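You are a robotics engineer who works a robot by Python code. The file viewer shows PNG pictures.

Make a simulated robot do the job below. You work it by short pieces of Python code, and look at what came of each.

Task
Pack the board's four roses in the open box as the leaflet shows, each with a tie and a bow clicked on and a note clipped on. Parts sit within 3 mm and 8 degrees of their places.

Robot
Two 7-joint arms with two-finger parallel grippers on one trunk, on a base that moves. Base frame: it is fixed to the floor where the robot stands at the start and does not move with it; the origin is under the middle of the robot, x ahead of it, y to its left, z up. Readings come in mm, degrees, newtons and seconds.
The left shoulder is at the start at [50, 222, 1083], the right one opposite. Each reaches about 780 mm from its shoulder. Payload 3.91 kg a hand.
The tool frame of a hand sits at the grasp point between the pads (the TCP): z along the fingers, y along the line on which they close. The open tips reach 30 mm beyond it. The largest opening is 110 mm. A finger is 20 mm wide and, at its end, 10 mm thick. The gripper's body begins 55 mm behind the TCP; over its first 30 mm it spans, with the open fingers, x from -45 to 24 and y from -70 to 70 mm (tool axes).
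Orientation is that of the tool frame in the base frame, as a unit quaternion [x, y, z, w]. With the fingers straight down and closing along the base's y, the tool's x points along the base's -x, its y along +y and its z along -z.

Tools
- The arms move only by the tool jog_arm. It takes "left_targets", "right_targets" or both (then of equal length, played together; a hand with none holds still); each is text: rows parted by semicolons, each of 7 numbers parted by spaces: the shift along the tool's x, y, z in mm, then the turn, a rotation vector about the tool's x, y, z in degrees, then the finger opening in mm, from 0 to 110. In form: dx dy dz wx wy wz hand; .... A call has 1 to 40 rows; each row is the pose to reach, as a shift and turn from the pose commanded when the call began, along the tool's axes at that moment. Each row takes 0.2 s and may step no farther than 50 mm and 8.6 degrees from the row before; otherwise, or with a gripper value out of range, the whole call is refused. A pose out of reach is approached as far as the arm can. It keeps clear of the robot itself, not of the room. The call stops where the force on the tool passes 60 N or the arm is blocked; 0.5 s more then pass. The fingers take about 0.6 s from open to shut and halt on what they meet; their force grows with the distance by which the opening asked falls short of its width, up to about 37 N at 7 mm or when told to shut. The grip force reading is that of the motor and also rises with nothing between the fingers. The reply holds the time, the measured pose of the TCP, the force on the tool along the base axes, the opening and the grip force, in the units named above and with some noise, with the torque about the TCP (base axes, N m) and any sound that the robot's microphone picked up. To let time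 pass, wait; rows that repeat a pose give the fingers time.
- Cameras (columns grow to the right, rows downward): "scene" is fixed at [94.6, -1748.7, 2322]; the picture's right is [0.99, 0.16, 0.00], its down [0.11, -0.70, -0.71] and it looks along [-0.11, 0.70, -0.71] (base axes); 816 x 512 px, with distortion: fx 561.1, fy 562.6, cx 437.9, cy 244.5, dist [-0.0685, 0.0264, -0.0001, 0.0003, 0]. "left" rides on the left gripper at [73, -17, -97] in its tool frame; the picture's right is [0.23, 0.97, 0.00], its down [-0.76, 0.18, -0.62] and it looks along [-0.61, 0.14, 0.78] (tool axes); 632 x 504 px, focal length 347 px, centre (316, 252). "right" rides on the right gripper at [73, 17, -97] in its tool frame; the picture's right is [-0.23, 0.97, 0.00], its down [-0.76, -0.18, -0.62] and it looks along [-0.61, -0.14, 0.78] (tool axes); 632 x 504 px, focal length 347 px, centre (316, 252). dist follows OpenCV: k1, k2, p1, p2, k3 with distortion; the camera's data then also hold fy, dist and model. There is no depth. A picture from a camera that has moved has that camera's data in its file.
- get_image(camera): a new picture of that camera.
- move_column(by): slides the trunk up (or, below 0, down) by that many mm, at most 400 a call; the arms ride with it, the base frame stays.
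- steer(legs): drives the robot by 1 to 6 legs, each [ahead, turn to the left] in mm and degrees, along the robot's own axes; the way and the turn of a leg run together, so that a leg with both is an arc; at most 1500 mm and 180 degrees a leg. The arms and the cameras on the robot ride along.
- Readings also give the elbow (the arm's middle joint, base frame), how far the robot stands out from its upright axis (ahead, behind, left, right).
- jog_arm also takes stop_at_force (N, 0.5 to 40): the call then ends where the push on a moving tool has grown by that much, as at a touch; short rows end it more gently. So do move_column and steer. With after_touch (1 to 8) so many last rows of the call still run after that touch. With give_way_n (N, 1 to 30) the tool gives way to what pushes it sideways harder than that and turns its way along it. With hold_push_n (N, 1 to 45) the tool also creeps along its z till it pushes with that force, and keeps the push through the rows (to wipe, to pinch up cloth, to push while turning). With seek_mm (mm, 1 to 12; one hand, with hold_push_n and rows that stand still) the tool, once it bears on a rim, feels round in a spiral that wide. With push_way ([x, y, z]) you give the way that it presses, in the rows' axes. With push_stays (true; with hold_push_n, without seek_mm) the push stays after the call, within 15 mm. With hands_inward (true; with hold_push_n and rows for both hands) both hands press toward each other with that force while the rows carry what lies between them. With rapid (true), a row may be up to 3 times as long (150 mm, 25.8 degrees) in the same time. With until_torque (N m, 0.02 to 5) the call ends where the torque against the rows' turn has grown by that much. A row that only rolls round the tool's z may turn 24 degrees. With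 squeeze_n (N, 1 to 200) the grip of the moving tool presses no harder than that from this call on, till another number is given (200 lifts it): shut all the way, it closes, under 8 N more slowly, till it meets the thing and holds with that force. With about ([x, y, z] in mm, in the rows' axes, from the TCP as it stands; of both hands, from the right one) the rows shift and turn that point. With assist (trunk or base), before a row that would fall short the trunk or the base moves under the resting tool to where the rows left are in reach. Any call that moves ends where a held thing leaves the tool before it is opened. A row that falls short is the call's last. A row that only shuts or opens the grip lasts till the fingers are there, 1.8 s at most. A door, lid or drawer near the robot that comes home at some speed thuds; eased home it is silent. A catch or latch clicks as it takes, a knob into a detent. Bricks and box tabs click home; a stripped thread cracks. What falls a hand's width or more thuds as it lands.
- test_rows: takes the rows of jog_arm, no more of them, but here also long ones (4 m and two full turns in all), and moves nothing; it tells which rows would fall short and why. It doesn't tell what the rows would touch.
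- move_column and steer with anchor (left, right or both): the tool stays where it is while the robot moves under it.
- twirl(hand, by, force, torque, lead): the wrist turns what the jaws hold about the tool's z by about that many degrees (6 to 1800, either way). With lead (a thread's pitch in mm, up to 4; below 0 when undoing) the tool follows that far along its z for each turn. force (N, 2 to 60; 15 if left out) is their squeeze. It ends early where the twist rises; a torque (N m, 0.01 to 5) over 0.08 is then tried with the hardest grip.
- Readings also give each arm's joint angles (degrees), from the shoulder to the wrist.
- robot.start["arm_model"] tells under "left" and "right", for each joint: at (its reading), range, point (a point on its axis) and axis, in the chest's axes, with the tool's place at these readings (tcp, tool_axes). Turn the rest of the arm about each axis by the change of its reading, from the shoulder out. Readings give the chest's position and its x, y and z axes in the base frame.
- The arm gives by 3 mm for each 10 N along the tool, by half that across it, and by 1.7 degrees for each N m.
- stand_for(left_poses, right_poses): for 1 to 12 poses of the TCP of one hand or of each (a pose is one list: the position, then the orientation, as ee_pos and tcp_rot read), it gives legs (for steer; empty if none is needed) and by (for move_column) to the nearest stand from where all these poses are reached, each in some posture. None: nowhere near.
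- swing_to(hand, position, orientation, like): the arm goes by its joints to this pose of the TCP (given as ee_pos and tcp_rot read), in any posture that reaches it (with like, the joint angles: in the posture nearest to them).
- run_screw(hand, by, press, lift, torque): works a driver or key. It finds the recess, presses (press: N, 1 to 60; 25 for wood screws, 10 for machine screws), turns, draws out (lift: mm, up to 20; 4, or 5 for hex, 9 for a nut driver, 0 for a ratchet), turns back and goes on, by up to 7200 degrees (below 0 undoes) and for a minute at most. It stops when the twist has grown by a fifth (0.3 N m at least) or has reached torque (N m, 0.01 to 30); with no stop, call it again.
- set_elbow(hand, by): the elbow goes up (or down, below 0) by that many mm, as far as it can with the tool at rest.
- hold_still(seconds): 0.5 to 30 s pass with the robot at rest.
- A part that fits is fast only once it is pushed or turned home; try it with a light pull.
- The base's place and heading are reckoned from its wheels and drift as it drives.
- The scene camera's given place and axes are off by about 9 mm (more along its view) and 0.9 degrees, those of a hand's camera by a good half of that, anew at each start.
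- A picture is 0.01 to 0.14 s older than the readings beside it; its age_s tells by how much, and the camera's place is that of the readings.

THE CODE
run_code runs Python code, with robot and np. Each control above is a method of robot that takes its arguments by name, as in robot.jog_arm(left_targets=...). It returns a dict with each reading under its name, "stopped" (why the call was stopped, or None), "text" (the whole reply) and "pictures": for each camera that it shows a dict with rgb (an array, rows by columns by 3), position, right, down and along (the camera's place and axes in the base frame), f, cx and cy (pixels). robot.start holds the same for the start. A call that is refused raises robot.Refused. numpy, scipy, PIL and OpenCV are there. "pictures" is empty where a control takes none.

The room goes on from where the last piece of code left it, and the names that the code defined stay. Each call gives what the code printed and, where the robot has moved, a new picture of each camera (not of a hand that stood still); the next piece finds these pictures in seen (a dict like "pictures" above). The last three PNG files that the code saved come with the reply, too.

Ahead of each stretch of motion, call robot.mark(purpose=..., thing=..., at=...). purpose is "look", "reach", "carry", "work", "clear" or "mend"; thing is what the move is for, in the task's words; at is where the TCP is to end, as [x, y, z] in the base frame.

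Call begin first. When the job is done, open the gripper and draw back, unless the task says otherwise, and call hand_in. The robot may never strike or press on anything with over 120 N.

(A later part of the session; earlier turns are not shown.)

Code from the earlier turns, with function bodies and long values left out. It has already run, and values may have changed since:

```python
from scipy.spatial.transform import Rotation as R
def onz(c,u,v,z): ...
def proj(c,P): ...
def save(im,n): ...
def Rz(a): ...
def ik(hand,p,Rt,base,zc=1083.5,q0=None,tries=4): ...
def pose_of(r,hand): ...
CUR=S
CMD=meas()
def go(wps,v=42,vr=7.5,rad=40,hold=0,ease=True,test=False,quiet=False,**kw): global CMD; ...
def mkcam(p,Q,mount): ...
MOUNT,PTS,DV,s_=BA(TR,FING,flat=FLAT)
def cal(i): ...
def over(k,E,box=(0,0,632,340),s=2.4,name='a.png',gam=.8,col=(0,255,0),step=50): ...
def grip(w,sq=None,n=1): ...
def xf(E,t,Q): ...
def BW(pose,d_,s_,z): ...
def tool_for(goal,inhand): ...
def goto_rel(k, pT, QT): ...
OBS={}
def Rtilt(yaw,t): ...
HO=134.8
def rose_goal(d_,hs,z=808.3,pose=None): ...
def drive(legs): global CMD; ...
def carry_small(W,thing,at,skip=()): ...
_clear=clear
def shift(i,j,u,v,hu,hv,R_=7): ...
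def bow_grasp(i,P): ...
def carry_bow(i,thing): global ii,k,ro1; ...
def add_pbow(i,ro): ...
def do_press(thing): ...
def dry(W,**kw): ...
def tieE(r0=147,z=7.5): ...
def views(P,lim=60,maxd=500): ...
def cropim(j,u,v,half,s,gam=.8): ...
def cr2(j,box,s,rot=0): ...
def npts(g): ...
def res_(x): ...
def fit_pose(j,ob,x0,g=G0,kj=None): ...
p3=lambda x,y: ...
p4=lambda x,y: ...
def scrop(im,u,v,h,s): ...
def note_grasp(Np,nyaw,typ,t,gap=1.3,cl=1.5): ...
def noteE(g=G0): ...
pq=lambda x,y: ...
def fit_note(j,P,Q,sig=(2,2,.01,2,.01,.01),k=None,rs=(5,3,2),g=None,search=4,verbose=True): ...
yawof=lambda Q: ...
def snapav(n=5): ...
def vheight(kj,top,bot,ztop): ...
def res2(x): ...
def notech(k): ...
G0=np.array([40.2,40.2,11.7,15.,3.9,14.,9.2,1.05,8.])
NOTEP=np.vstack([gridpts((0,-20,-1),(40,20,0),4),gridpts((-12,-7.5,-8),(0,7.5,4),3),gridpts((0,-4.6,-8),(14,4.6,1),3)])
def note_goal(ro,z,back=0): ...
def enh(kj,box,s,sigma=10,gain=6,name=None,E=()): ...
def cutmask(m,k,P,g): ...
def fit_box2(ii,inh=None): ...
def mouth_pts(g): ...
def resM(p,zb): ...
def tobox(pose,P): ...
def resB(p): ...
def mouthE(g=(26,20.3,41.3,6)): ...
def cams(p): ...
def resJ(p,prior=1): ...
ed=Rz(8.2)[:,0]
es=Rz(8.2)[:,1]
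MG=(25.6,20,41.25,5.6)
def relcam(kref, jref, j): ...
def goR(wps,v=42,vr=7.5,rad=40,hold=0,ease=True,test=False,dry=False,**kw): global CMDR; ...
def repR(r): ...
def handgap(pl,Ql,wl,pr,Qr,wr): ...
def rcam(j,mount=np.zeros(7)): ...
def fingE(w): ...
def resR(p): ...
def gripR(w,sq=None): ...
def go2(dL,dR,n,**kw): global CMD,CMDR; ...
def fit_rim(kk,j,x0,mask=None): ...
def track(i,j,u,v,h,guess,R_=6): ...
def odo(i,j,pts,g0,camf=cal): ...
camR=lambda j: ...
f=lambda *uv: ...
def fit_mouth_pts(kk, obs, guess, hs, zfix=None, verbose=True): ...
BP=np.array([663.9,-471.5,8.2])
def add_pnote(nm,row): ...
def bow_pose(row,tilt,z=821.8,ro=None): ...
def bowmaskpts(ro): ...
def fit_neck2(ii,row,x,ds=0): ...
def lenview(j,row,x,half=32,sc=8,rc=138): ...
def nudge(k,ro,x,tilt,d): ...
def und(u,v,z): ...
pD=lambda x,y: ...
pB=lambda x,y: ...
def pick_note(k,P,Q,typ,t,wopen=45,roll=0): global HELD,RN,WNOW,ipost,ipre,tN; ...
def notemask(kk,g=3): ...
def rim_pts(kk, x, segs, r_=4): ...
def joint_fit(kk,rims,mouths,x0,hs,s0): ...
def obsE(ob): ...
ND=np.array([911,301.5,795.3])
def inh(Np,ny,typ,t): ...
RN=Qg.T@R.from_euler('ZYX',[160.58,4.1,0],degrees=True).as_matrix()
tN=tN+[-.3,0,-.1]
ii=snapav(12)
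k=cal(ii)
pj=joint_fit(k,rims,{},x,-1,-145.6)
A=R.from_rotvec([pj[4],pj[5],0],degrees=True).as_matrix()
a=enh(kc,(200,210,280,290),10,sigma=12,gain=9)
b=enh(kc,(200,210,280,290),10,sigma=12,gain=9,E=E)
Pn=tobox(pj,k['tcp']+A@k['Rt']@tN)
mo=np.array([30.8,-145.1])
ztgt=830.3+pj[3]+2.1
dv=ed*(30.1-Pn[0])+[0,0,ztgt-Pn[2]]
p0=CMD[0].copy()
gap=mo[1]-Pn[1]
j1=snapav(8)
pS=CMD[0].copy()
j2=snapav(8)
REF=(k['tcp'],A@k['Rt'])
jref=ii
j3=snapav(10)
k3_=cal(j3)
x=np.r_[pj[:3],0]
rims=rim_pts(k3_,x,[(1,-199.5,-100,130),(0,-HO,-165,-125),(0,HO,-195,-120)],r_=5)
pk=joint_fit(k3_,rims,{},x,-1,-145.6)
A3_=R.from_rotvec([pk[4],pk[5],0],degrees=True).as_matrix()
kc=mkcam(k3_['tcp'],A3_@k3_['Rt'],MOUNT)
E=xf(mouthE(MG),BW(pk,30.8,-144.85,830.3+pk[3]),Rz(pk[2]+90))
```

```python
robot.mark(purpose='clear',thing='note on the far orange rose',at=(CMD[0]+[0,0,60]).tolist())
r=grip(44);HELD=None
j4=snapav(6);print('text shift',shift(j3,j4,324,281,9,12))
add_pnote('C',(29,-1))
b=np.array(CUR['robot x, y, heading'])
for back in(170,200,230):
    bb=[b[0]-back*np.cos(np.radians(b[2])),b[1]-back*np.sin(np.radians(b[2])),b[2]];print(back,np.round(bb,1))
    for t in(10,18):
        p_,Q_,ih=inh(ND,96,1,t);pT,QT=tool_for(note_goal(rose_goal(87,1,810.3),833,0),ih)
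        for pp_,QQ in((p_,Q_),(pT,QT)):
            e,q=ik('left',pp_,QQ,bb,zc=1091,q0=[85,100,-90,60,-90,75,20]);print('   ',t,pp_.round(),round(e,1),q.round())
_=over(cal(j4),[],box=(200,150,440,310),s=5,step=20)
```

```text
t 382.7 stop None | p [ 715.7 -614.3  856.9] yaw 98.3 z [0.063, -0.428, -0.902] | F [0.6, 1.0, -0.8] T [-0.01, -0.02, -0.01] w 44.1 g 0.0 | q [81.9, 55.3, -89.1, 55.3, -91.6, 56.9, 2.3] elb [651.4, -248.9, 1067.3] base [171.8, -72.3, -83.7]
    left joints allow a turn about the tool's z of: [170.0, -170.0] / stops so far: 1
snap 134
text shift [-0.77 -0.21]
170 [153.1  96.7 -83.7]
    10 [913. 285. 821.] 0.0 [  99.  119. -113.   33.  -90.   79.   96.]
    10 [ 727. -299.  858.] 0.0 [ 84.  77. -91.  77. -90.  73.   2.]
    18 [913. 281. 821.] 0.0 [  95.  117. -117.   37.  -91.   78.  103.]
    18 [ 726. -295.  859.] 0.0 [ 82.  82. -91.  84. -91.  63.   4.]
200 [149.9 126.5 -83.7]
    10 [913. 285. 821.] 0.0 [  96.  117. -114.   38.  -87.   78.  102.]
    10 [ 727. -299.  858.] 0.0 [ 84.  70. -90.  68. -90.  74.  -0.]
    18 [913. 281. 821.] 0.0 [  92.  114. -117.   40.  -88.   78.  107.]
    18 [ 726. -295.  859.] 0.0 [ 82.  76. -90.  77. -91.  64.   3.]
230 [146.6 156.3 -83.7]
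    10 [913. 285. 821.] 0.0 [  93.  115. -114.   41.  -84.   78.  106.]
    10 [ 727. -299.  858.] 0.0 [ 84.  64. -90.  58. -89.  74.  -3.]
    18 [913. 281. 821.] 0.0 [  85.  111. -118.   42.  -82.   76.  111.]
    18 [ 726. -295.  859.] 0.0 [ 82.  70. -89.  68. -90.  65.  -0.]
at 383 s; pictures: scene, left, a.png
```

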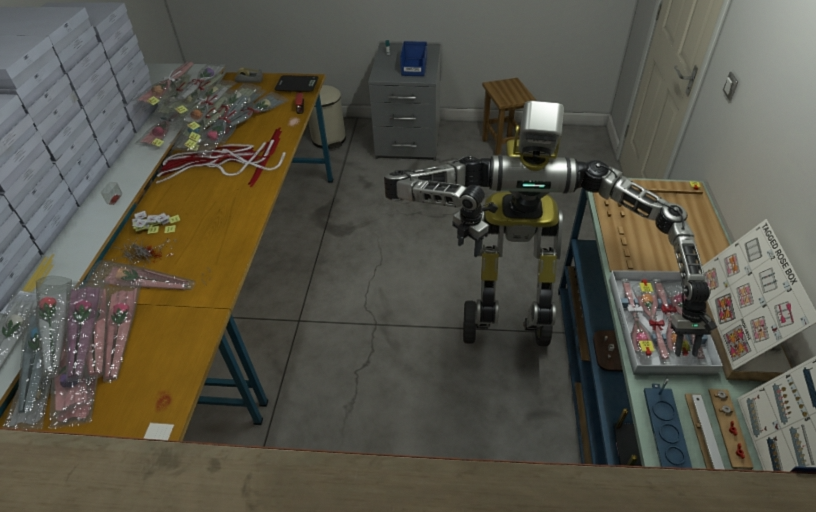

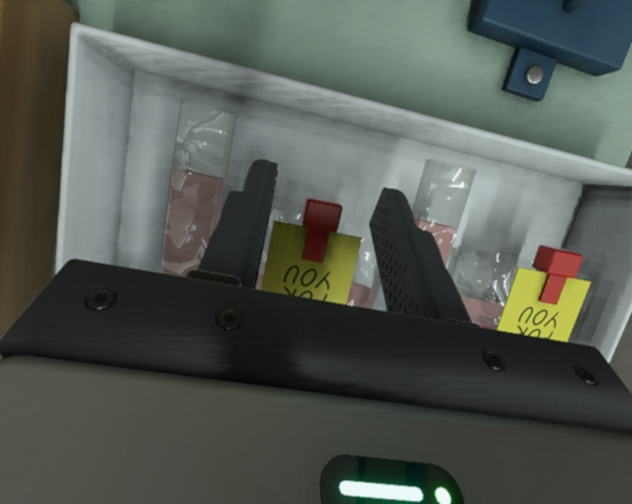

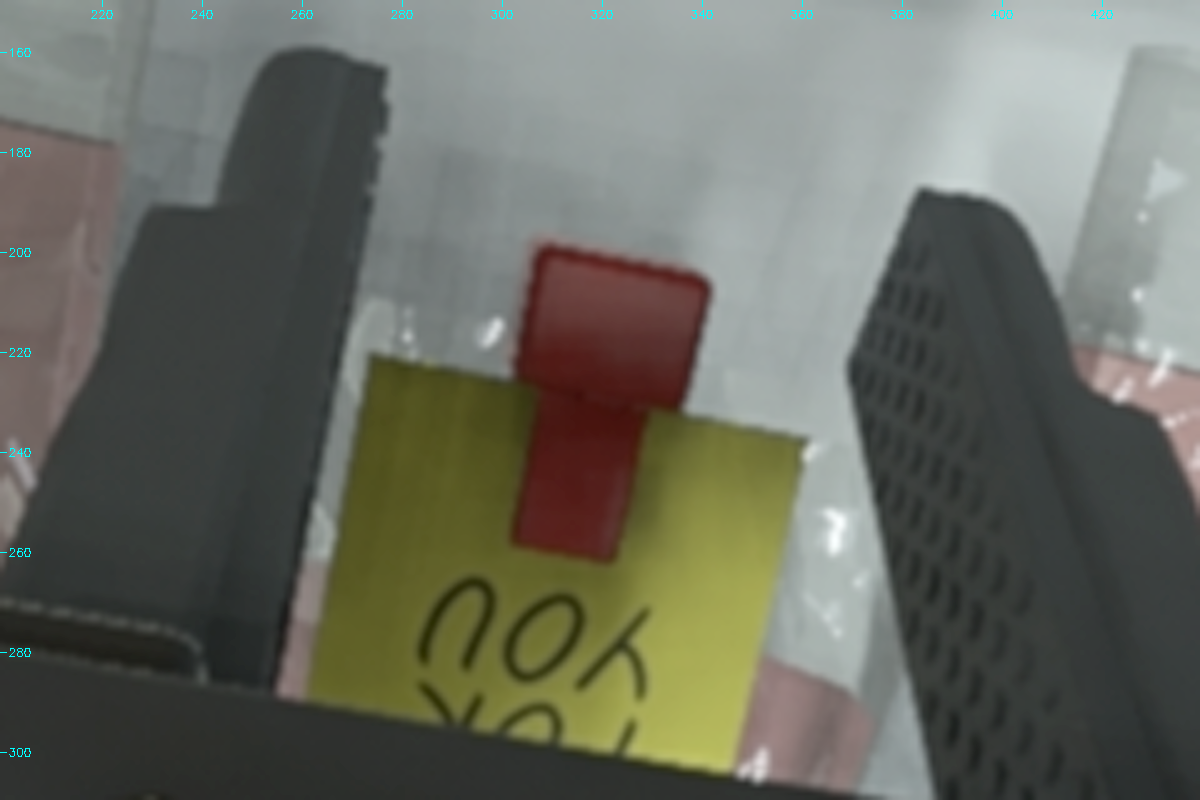

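```python
r=go([(CMD[0]+[0,-2,62],None,46)],test=True)
TD=12;pg,Qg=note_grasp(ND,96,1,TD,gap=2.2,cl=1.8)
robot.mark(purpose='reach',thing='last note',at=pg.tolist())
r=drive([[-200,0]]);CMDR=pose_of(CUR,'right')
wn=Rz(5.9)[:,0]
W=[([735,-60,915],Rtilt(186,6),46),(pg+[-70,-40,80],Rtilt(268,TD),44),(pg-wn*22+[0,0,40],Qg,40)]
print('rot',np.degrees(R.from_matrix(CMD[1].T@Qg).magnitude()))
dry(W,rad=50,vr=8);_clear(W+[(pg,Qg,30)],rad=50,skip=('table',))
```

```text
t 383.9 stop None | p [ 713.9 -616.7  919.5] yaw 98.2 z [0.063, -0.431, -0.9] | F [0.6, 0.6, -0.5] T [0.03, 0.0, -0.03] w 46.0 g 0.0 | q [88.6, 55.9, -87.6, 56.4, -92.6, 64.8, 2.7] elb [653.7, -249.7, 1089.7] base [171.8, -72.3, -83.7]
    left joints allow a turn about the tool's z of: [170.0, -170.0] / stops so far: 1
    cmd [ 715.56 -614.9   919.72] meas-cmd [-1.23 -1.13 -0.18] [0.03, 0.03, 0.06]
t 385.8 stop None | p [ 693.7 -418.7  919.2] yaw 98.2 z [0.063, -0.431, -0.9] | F [-0.3, 0.0, -0.6] T [-0.02, 0.0, -0.01] w 46.0 g 0.1 | q [88.5, 55.9, -87.6, 56.3, -92.5, 64.8, 2.6] elb [630.1, -53.4, 1087.9] base [151.5, 127.3, -83.7]
    stops so far: 1
    cmd [ 693.1  -417.92  918.57]
rot 177.7261743959379
26 rows; last -622.06 -296.66 -238.12 57.72 -0.40 -168.09 40.00
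every row is in reach
clearance {'hand-wall': (0.0, 1.0)}
at 386 s; pictures: scene, right, left
```

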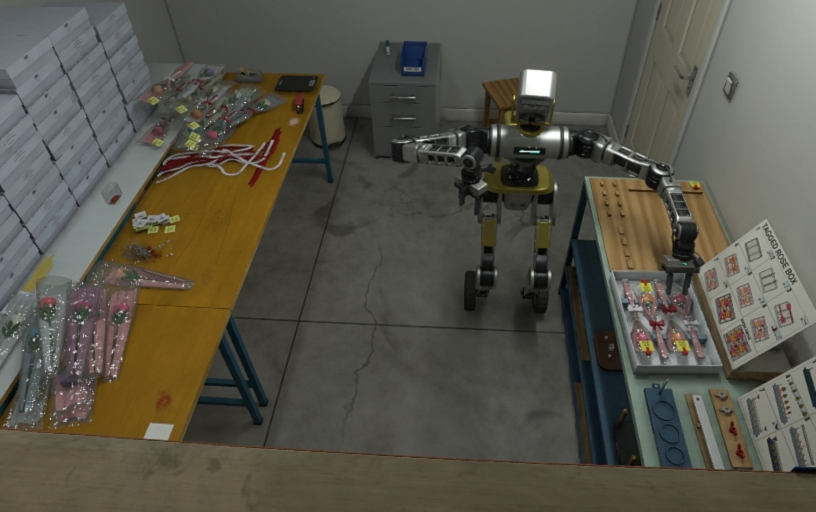

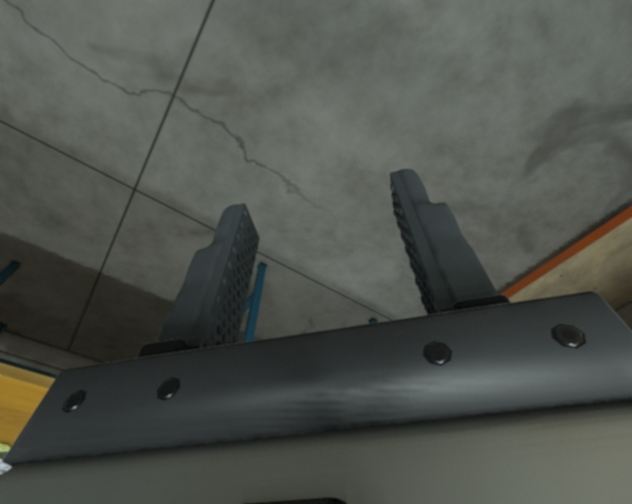

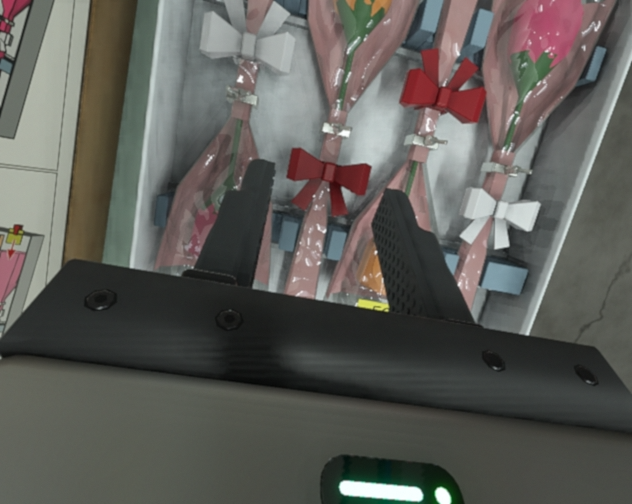

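```python
import inspect
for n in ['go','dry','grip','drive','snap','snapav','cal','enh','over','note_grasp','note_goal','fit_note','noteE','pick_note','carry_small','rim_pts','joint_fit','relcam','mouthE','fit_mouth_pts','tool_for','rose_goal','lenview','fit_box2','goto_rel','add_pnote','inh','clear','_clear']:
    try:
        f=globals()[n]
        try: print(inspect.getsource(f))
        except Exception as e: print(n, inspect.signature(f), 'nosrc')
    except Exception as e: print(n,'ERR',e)
print(CMD, W)
```

```text
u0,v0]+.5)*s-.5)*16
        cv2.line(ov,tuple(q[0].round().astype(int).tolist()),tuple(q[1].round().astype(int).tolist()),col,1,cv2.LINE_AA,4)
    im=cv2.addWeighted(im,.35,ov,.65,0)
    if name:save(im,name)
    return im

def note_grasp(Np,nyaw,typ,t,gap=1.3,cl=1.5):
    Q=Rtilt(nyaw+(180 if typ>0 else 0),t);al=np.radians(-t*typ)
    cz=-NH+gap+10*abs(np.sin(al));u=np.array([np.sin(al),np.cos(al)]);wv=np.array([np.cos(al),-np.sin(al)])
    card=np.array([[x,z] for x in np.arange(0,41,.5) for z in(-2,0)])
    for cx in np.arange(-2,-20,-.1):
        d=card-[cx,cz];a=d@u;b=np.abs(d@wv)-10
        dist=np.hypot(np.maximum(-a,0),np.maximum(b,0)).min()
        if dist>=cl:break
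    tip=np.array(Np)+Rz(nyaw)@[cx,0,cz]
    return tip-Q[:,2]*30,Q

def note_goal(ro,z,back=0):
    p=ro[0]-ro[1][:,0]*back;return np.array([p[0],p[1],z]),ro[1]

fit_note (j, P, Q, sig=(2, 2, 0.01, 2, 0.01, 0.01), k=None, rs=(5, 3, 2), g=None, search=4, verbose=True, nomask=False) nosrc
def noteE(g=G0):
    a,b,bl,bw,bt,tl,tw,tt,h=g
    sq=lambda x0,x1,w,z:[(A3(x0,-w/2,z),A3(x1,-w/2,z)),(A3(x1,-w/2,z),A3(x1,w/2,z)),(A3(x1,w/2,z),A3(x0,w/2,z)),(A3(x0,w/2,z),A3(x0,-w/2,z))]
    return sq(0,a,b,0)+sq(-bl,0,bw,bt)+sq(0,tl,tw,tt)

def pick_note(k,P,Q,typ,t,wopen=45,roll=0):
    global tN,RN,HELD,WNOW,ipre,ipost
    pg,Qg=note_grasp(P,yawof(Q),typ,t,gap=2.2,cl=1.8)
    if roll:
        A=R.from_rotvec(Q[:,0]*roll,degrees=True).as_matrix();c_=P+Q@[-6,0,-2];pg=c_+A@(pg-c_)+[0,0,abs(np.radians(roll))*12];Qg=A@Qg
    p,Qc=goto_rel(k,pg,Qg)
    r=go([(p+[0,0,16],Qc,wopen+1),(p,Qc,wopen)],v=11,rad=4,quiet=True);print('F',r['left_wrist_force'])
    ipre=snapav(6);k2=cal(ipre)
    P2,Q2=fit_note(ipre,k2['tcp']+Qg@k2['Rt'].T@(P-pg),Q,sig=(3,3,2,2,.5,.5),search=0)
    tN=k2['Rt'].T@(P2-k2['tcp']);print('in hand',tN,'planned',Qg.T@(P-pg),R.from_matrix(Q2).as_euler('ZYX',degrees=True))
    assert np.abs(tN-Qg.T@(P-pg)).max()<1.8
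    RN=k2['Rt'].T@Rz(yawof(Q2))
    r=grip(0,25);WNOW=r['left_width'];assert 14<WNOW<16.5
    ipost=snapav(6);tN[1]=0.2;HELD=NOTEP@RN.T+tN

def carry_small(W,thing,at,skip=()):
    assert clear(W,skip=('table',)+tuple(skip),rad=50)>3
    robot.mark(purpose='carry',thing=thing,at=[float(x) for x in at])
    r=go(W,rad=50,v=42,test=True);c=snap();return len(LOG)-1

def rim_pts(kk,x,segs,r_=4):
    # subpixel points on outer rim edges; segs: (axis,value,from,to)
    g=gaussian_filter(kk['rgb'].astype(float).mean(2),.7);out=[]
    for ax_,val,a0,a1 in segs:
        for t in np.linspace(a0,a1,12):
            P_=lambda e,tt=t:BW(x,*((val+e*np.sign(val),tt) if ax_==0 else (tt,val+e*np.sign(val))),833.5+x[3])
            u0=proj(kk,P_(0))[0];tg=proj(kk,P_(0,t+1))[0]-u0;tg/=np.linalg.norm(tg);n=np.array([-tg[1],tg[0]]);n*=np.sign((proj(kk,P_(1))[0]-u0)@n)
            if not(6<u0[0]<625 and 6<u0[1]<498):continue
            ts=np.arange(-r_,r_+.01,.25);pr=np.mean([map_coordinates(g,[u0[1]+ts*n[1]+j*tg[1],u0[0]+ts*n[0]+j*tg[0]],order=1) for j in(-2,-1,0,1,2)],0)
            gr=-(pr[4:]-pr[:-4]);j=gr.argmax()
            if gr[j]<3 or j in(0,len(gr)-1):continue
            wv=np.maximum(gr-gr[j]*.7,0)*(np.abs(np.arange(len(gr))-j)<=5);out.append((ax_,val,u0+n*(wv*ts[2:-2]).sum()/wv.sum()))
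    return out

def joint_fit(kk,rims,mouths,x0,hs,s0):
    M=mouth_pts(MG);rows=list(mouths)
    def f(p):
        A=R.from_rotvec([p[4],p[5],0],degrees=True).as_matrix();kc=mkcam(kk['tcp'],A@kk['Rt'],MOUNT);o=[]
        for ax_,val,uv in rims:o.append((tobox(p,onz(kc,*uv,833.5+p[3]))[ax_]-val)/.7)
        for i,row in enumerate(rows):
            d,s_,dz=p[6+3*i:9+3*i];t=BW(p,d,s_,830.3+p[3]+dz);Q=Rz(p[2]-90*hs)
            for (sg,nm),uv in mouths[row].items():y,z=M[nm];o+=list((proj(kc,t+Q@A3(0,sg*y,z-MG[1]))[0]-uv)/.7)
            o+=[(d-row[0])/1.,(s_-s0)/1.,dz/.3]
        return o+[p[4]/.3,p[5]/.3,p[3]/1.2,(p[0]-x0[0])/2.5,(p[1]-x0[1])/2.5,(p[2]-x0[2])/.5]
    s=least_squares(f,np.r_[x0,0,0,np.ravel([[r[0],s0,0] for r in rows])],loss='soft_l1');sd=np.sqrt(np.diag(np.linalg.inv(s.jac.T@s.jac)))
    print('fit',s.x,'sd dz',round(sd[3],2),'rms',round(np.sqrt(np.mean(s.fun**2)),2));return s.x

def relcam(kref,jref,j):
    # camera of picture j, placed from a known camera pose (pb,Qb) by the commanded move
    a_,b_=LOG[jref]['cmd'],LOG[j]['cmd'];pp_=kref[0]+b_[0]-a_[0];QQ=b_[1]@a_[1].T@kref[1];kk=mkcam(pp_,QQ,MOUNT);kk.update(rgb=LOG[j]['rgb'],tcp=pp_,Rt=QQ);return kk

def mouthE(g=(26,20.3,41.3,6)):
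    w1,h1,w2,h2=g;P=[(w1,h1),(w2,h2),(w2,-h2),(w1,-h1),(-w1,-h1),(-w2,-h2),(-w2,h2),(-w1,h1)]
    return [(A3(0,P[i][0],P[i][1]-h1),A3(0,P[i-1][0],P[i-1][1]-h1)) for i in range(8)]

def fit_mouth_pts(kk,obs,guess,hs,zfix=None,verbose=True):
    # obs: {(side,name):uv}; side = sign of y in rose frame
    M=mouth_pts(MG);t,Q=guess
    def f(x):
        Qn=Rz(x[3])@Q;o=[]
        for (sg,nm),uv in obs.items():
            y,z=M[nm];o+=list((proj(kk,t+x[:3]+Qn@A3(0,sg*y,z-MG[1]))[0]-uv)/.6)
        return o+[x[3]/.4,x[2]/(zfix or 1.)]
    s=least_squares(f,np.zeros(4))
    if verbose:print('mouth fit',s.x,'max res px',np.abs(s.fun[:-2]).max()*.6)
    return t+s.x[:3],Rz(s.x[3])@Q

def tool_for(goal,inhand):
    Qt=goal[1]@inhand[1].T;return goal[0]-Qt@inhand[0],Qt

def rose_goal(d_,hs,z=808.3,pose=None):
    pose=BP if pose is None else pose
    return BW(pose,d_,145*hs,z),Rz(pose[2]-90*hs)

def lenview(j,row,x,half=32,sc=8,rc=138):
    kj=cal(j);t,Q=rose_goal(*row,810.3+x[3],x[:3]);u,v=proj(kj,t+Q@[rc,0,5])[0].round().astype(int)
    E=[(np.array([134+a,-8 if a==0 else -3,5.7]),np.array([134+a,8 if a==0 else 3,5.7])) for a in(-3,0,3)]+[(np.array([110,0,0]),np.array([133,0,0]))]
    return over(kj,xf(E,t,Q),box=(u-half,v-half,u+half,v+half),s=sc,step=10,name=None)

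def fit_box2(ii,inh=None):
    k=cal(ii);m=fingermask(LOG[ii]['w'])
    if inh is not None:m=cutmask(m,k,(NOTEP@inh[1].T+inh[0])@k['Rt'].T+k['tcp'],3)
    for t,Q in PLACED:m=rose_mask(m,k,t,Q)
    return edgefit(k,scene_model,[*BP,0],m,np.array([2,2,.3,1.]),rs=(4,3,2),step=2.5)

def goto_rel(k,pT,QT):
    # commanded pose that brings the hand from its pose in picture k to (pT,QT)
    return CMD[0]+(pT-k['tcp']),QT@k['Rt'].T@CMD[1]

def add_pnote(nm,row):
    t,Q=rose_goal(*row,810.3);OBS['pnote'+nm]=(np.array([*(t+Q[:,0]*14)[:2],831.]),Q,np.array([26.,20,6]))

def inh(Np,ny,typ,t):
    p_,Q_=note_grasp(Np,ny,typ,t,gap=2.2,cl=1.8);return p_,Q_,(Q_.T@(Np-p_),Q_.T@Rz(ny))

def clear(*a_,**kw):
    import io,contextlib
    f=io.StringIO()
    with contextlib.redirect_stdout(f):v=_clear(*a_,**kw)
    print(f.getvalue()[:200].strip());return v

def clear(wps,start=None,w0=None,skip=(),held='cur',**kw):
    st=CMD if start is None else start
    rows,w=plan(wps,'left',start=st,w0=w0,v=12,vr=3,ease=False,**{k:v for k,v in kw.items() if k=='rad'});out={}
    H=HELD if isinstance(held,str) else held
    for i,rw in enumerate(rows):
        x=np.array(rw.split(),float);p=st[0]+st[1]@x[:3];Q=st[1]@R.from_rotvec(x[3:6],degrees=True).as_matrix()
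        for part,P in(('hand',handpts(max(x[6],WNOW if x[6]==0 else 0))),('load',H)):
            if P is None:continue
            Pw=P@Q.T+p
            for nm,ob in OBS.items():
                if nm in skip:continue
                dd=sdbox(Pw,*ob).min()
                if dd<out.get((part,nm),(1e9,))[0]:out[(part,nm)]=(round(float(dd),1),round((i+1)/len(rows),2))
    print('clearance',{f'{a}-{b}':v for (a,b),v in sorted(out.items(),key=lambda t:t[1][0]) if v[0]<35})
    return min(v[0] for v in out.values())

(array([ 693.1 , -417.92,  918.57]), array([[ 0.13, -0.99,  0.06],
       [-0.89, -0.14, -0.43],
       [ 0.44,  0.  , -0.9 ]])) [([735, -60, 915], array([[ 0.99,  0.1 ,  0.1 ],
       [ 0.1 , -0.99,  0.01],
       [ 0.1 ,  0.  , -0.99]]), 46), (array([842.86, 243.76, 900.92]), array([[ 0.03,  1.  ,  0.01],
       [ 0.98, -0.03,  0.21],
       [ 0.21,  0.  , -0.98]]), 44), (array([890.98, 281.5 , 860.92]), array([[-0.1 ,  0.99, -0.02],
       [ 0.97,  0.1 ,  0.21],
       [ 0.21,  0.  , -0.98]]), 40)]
at 386 s; pictures: none, as the robot has not moved
```

```python
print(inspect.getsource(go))
robot.mark(purpose='reach',thing='note',at=[float(x) for x in pg])
r=go(W,rad=50,vr=8,test=True); iD=snapav(6); k=cal(iD)
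PD,QD=fit_note(iD,ND,Rz(96),sig=(3,3,2,3,2,.5))
print(PD,R.from_matrix(QD).as_euler('ZYX',degrees=True))
u,v=proj(k,PD+QD@[15,0,0])[0].round().astype(int);print(u,v)
save(enh(k,(u-60,v-60,u+60,v+60),6,6,3,xf(noteE(G0),PD,QD)),'a.png')
```

```text
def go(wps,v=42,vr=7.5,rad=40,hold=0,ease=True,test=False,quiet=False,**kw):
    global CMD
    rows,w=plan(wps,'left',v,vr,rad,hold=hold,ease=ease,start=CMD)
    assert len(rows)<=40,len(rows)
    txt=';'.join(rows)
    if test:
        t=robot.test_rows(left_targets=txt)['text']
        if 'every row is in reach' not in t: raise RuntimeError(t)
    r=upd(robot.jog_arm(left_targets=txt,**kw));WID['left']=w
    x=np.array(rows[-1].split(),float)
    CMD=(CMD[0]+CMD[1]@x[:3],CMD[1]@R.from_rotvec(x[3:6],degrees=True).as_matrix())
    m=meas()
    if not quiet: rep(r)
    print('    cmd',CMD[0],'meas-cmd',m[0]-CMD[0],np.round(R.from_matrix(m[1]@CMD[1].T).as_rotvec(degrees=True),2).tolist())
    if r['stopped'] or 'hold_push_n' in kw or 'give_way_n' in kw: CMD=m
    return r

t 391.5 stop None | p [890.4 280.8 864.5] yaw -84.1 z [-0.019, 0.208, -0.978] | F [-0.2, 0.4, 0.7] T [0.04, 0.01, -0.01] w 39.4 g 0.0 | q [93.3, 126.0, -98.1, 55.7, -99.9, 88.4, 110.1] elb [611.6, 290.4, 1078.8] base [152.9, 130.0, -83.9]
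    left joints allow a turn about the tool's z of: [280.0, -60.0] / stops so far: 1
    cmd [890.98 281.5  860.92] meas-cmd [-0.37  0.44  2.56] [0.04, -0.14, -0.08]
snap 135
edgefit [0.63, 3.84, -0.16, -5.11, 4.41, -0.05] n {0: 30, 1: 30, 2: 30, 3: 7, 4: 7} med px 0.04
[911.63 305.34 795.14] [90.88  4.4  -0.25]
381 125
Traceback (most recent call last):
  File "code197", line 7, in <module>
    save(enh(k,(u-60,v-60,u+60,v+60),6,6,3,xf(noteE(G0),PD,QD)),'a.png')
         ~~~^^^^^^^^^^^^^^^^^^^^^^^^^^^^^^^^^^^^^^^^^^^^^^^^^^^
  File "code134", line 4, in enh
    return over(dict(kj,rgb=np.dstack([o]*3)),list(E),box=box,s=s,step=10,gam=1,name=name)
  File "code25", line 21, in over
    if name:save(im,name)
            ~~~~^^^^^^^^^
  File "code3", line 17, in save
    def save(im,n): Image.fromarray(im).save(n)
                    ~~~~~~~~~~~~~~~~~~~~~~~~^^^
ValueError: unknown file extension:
at 392 s; pictures: scene, left
```

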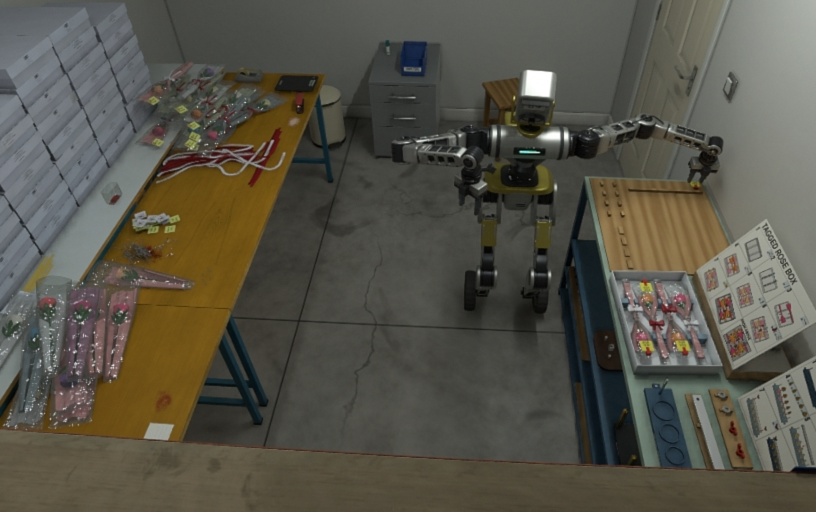

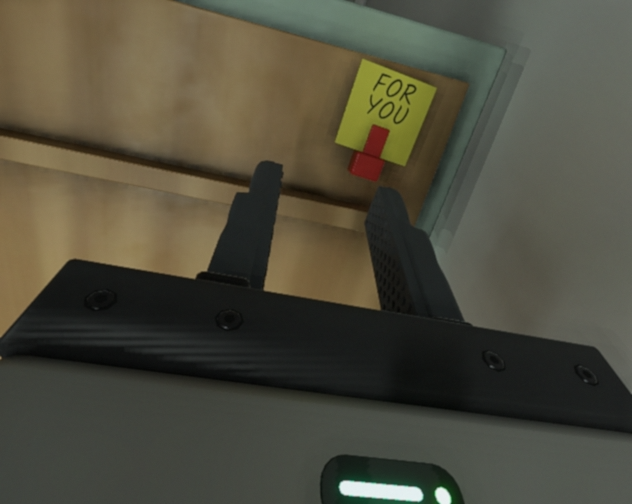

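```python
enh(k,(u-60,v-60,u+60,v+60),7,6,3,E=xf(noteE(G0),PD,QD),name='a.png')
over(k,[],box=(330,10,600,280),s=3,step=20,name='b.png')
# flat fit
PD0,QD0=fit_note(iD,ND,Rz(92),sig=(3,3,2,3,.05,.05))
print(PD0,R.from_matrix(QD0).as_euler('ZYX',degrees=True))
enh(k,(u-60,v-60,u+60,v+60),7,6,3,E=xf(noteE(G0),PD0,QD0),name='c.png')
for nm,uv,z in [('board corner',(467,81),787.3),('board edge',(415,228),787.3),('table corner',(506,48),770),('table edge',(421,240),770)]:
    print(nm,onz(k,*uv,z))
print(OBS.keys()); print(OBS.get('wall'))
```

```text
(kj, box, s, sigma=10, gain=6, name=None, E=())
edgefit [0.79, 3.6, -1.72, -0.68, 0.01, -0.0] n {0: 30, 1: 30, 2: 30, 3: 7, 4: 7} med px 0.15
[911.79 305.1  793.58] [91.32  0.01 -0.  ]
board corner [946.12 353.86 787.3 ]
board edge [957.35 272.79 787.3 ]
table corner [965.34 377.12 770.  ]
table edge [973.66 261.22 770.  ]
dict_keys(['leaflet', 'box far', 'box near', 'box left', 'box right', 'riser', 'wall', 'table', 'placed1_0', 'placed1_1', 'placed1_2', 'placed1_3', 'placed1_4', 'placed1_5', 'placed2_0', 'placed2_1', 'placed2_2', 'placed2_3', 'placed2_4', 'placed2_5', 'placed3_0', 'placed3_1', 'placed3_2', 'placed3_3', 'placed3_4', 'placed3_5', 'placed4_0', 'placed4_1', 'placed4_2', 'placed4_3', 'placed4_4', 'placed4_5', 'rack1', 'rack-1', 'ptie0', 'ptie1', 'ptie2', 'ptie3', 'pbow0', 'pbow1', 'pbow2', 'pbow3', 'pnoteA', 'pnoteB', 'pnoteC'])
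(array([1068.,    0., 1000.]), array([[ 0.99, -0.1 ,  0.  ],
       [ 0.1 ,  0.99,  0.  ],
       [ 0.  ,  0.  ,  1.  ]]), array([  55., 1500., 1000.]))
at 392 s; pictures: a.png, b.png, c.png
```

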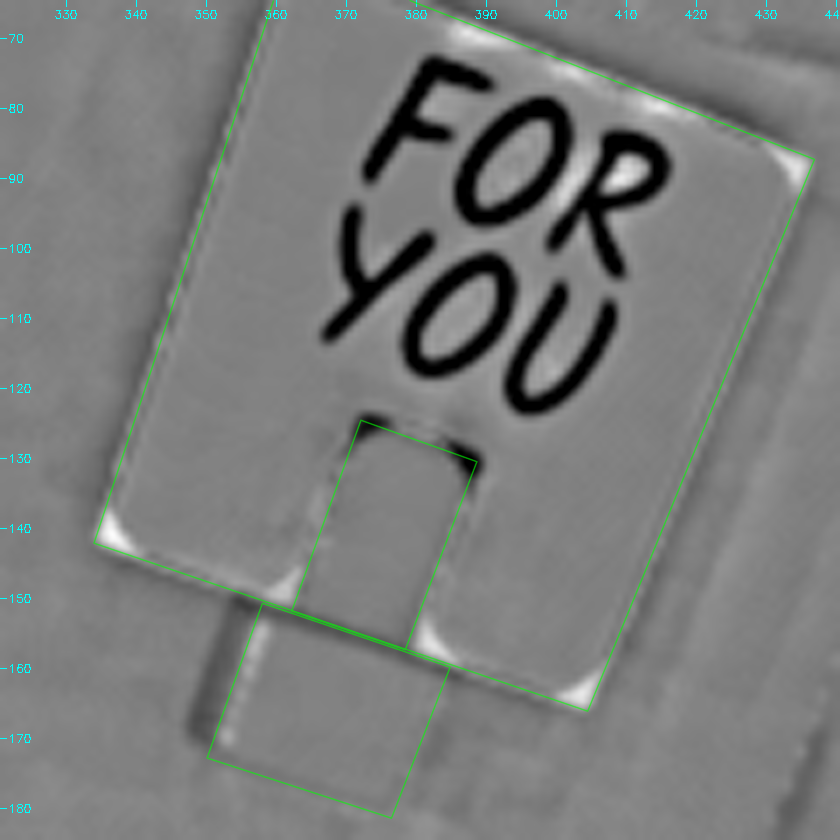

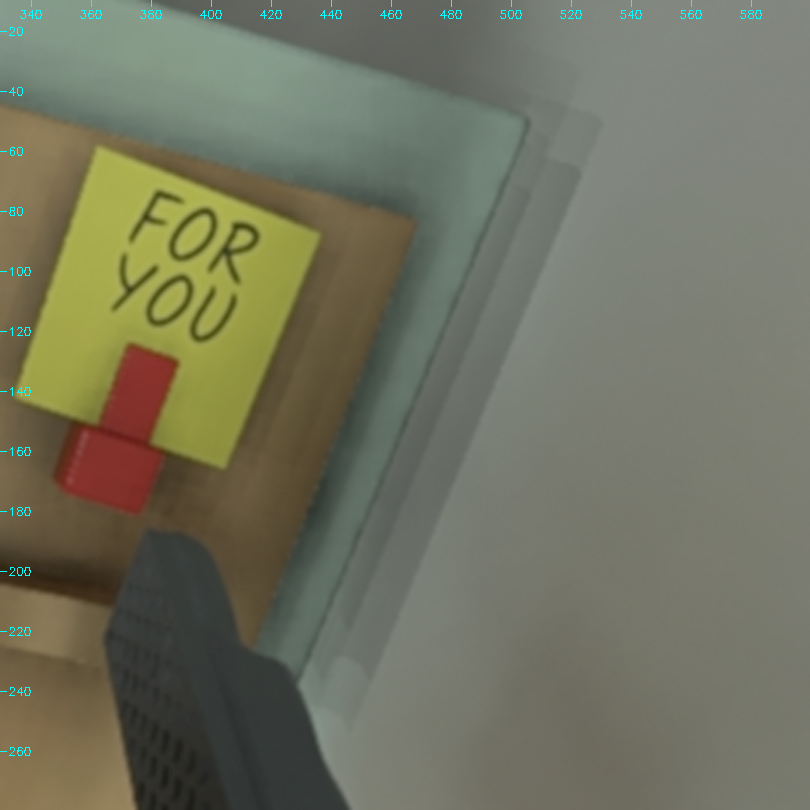

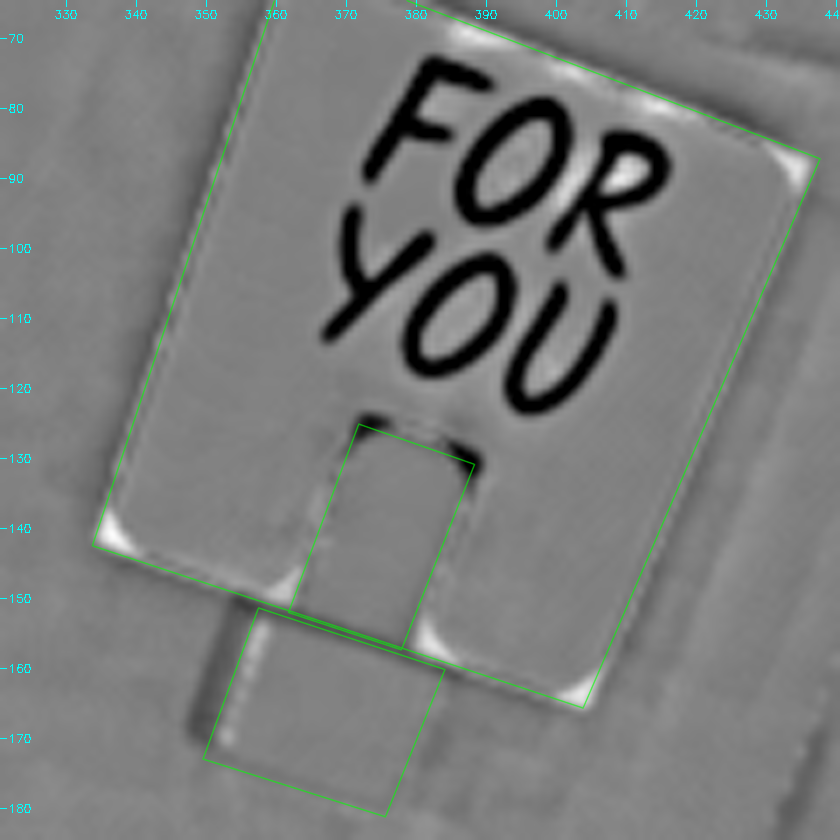

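```python
pg0,Qg0=note_grasp(PD,yawof(QD),1,TD,gap=2.5,cl=1.8)
roll=-4
A=R.from_rotvec(Rz(yawof(QD))[:,0]*roll,degrees=True).as_matrix();c_=PD+QD@[-6,0,-2];pg=c_+A@(pg0-c_)+[0,0,.8];Qg=A@Qg0
print(pg,Qg[:,2],_clear([(pg+[0,0,16],Qg,32),(pg,Qg,31)],start=(k['tcp'],k['Rt']),w0=40,skip=('table',)))
p,Qc=goto_rel(k,pg,Qg)
r=go([(p+[-1,0,17],Qc,32),(p,Qc,31)],v=6,rad=5,stop_at_force=4)
ipre=snapav(8);k2=cal(ipre)
P2,Q2=fit_note(ipre,k2['tcp']+(PD-pg),QD,sig=(3,3,2,2,2,.5),search=0)
print('in hand',k2['Rt'].T@(P2-k2['tcp']),'planned',Qg.T@(PD-pg),R.from_matrix(Q2).as_euler('ZYX',degrees=True))
u,v=proj(k2,P2+Q2@[12,0,0])[0].round().astype(int)
_=over(k2,xf(noteE(G0),P2,Q2),box=(u-90,v-90,u+90,v+90),s=5,step=20,gam=.6)
```

```text
clearance {'hand-wall': (6.1, 1.0)}
[909.99 287.57 821.8 ] [ 0.07  0.21 -0.98] 6.1
t 394.1 stop None | p [911.9 287.7 822.3] yaw -88.1 z [0.059, 0.209, -0.976] | F [0.9, -0.2, 0.3] T [0.01, 0.02, 0.0] w 31.3 g 0.0 | q [101.8, 124.4, -106.7, 50.1, -103.4, 79.3, 104.1] elb [617.9, 279.4, 1057.0] base [152.9, 130.0, -83.9]
    left joints allow a turn about the tool's z of: [270.0, -70.0] / stops so far: 1
    cmd [910.35 287.13 819.24] meas-cmd [0.61 1.32 2.68] [-0.02, 0.03, 0.19]
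snap 136
edgefit [-0.19, -0.82, -0.09, -0.05, 0.25, 0.1] n {0: 30, 1: 30, 2: 30, 3: 4, 4: 6} med px 0.03
in hand [11.01 -0.07 29.72] planned [11.79  0.05 29.83] [90.83  4.65 -0.15]
at 394 s; pictures: scene, left, a.png
```

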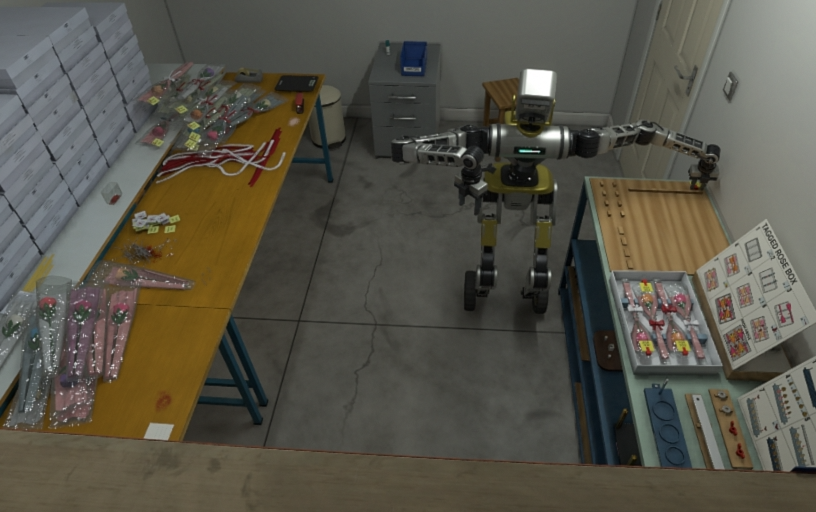

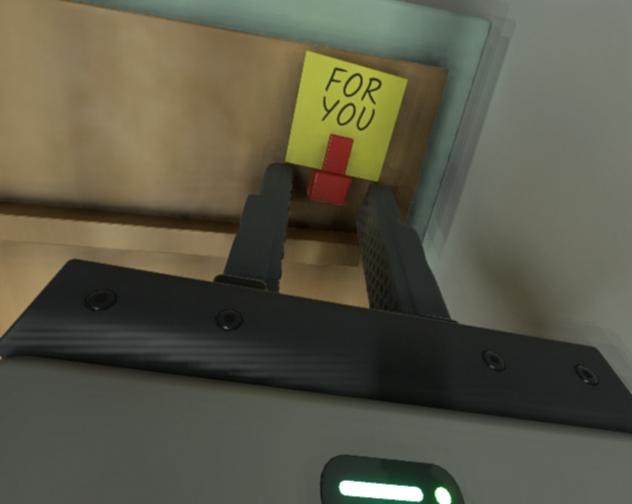

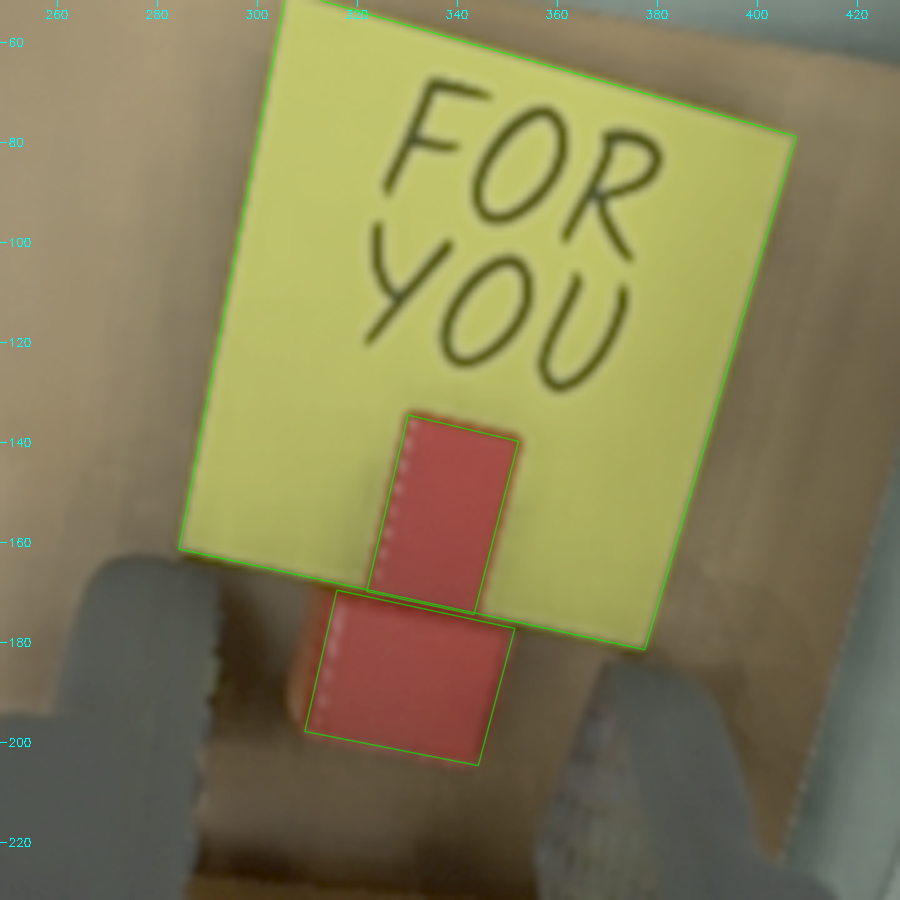

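```python
r=grip(0,25);WNOW=r['left_width'];print(WNOW,r['left_wrist_force']);assert 14<WNOW<16.5
ipost=snapav(10);kk=cal(ipost)
tN=k2['Rt'].T@(P2-k2['tcp']);tN[1]=.2
RN=Qg0.T@R.from_euler('ZYX',[90.88,4.5,0],degrees=True).as_matrix()
P3,Q3=fit_note(ipost,kk['tcp']+kk['Rt']@tN,kk['Rt']@RN,sig=(2,2,.7,2,2,2),search=0)
print('in hand',kk['Rt'].T@(P3-kk['tcp']),R.from_matrix(RN.T@kk['Rt'].T@Q3).as_euler('ZYX',degrees=True))
HELD=NOTEP@RN.T+tN
_=over(kk,xf(noteE(G0),P3,Q3),box=(u-90,v-90,u+90,v+90),s=5,step=20,gam=.6)
roD=rose_goal(87,1,810.3);pT,QT=tool_for(note_goal(roD,857,30),(tN,RN));print(pT,QT[:,2],yawof(QT))
W=[(CMD[0]+[-4,0,22],None,None),(CMD[0]+[-70,-30,75],Rtilt(266,TD),None),([735,-30,915],Rtilt(186,6),None),(pT+[-8,55,32],Rtilt(103,16),None),(pT,QT,None)]
dry(W,rad=50,vr=8);_clear(W,rad=50,skip=('table',))
```

```text
t 395.1 stop None | p [909.4 286.4 822.4] yaw -88.1 z [0.062, 0.209, -0.976] | F [0.1, 0.3, 1.2] T [0.0, 0.04, 0.0] w 14.9 g 24.0 | q [101.7, 124.6, -106.7, 50.5, -103.4, 79.3, 104.3] elb [617.2, 280.3, 1055.2] base [152.9, 130.0, -83.9]
    left joints allow a turn about the tool's z of: [270.0, -70.0] / stops so far: 1
14.9 [0.1, 0.3, 1.2]
snap 137
edgefit [-0.22, 0.46, 0.32, 0.23, -1.46, 2.12] n {0: 30, 1: 30, 2: 30, 3: 5, 4: 6} med px 0.04
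in hand [11.54  0.01 29.5 ] [ 0.21 -1.47  2.12]
[ 722.54 -267.04  882.37] [ 0.04 -0.28 -0.96] -81.80342634228583
27 rows; last -523.35 -191.88 -188.85 -42.06 -5.36 167.28 0.00
every row is in reach
clearance {'hand-wall': (7.8, 0.01), 'hand-box left': (17.0, 1.0), 'load-box left': (18.6, 1.0), 'load-placed1_0': (23.7, 1.0), 'hand-box far': (32.1, 1.0), 'load-box far': (33.3, 1.0)}
at 395 s; pictures: scene, left, a.png
```

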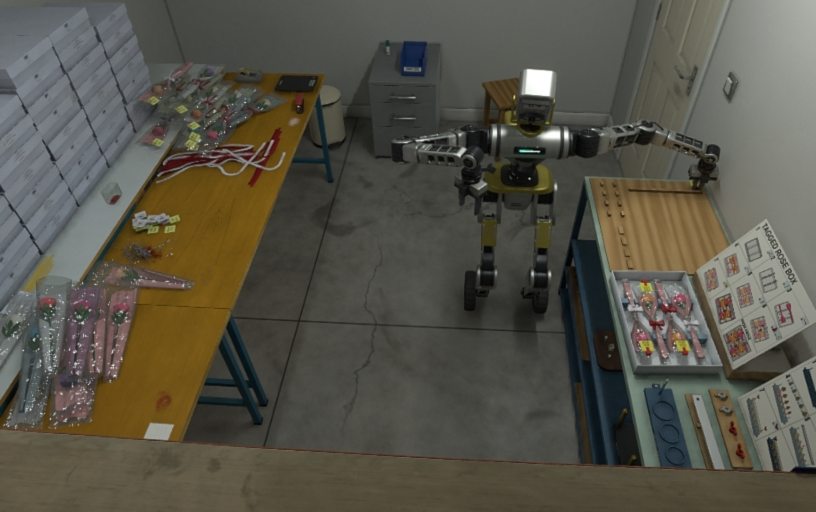

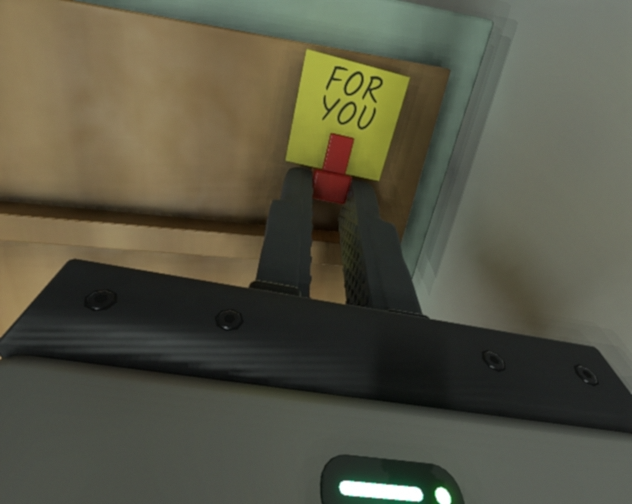

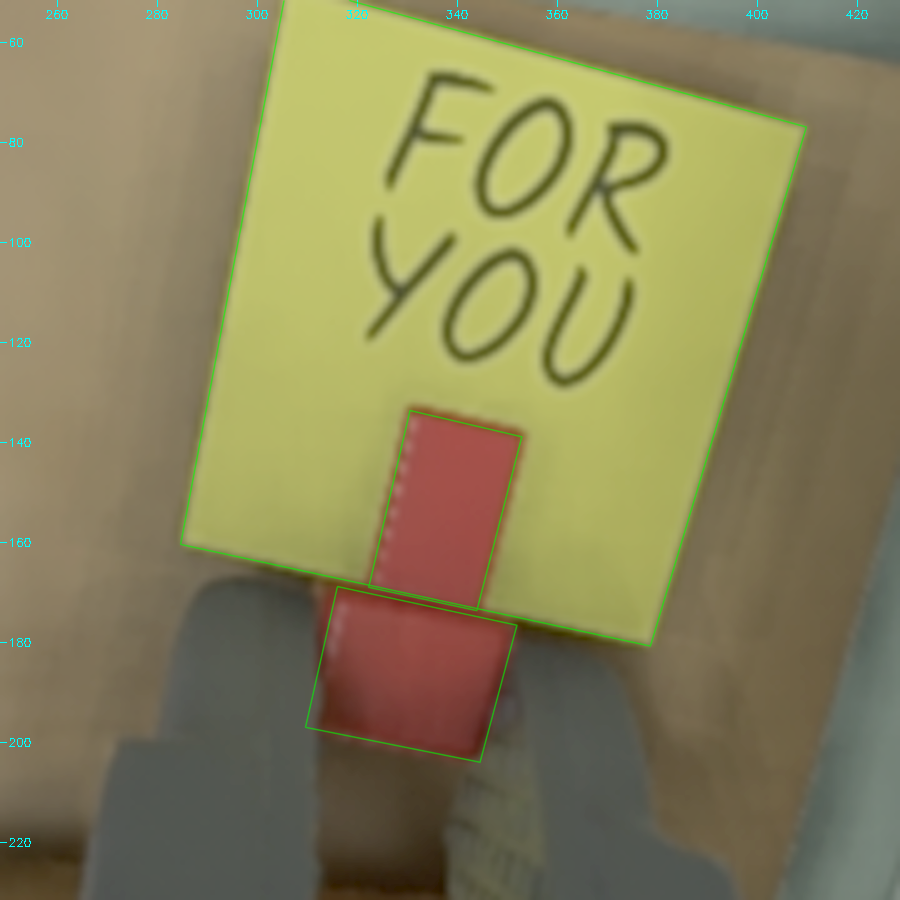

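```python
tN=kk['Rt'].T@(P3-kk['tcp']);RN=kk['Rt'].T@Q3;HELD=NOTEP@RN.T+tN
pT,QT=tool_for(note_goal(roD,857,28),(tN,RN));print(pT,QT[:,2],yawof(QT))
W=[(CMD[0]+[-4,0,22],None,None),(CMD[0]+[-70,-30,75],Rtilt(266,TD),None),([735,-30,915],Rtilt(186,6),None),(pT+[-8,55,32],Rtilt(103,15),None),(pT,QT,None)]
ii=carry_small(W,'note onto the far pink rose',tool_for(note_goal(roD,832,0),(tN,RN))[0])
ii=snapav(12);k=cal(ii)
P4,Q4=fit_note(ii,k['tcp']+k['Rt']@tN,k['Rt']@RN,sig=(2,2,.7,2,2,2),search=0)
print('in hand',k['Rt'].T@(P4-k['tcp']),R.from_matrix(Q4).as_euler('ZYX',degrees=True),shift(ipost,ii,350,100,20,20))
x=np.r_[BP,0];E=[(BW(x,-HO,199.5,833.5),BW(x,HO,199.5,833.5)),(BW(x,-HO,199.5,833.5),BW(x,-HO,0,833.5)),(BW(x,HO,199.5,833.5),BW(x,HO,0,833.5))]
for row,s_ in (((88.6,1),144.3),((-29,1),144.85)):E+=xf(mouthE(MG),BW(x,row[0],s_,830.3),Rz(x[2]-90))
a=enh(k,(100,0,632,290),2.6,sigma=12,gain=6,E=E);b=over(k,[],box=(100,0,632,290),s=2.6,step=20,gam=1.,name=None);save(np.vstack([a,b]),'a.png')
```

```text
[ 723.67 -269.11  882.47] [ 0.   -0.26 -0.97] -81.44066826750245
clearance {'hand-wall': (7.8, 0.01), 'hand-box left': (16.9, 1.0), 'load-box left': (19.9, 1.0), 'load-placed1_0': (22.5, 1.0), 'hand-box far': (32.2, 1.0), 'load-box far': (33.3, 1.0)}
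t 401.2 stop None | p [ 723.1 -269.1  882.9] yaw 98.6 z [0.001, -0.265, -0.964] | F [-0.4, 0.4, 1.1] T [0.0, -0.02, -0.02] w 14.8 g 24.1 | q [81.8, 80.0, -85.6, 80.4, -89.3, 70.9, 2.2] elb [672.0, 64.4, 1083.1] base [152.9, 130.0, -83.9]
    left joints allow a turn about the tool's z of: [170.0, -170.0] / stops so far: 1
    cmd [ 723.67 -269.11  882.47] meas-cmd [-0.75  0.35  0.01] [-0.25, -0.03, 0.17]
snap 138
snap 139
edgefit [-0.2, 0.11, -1.55, 0.0, -1.48, 0.38] n {0: 30, 1: 30, 2: 30, 3: 7, 4: 7} med px 0.07
in hand [10.99  0.14 30.96] [-81.54  -1.77   0.39] [0.06 0.16]
at 401 s; pictures: scene, left, a.png
```

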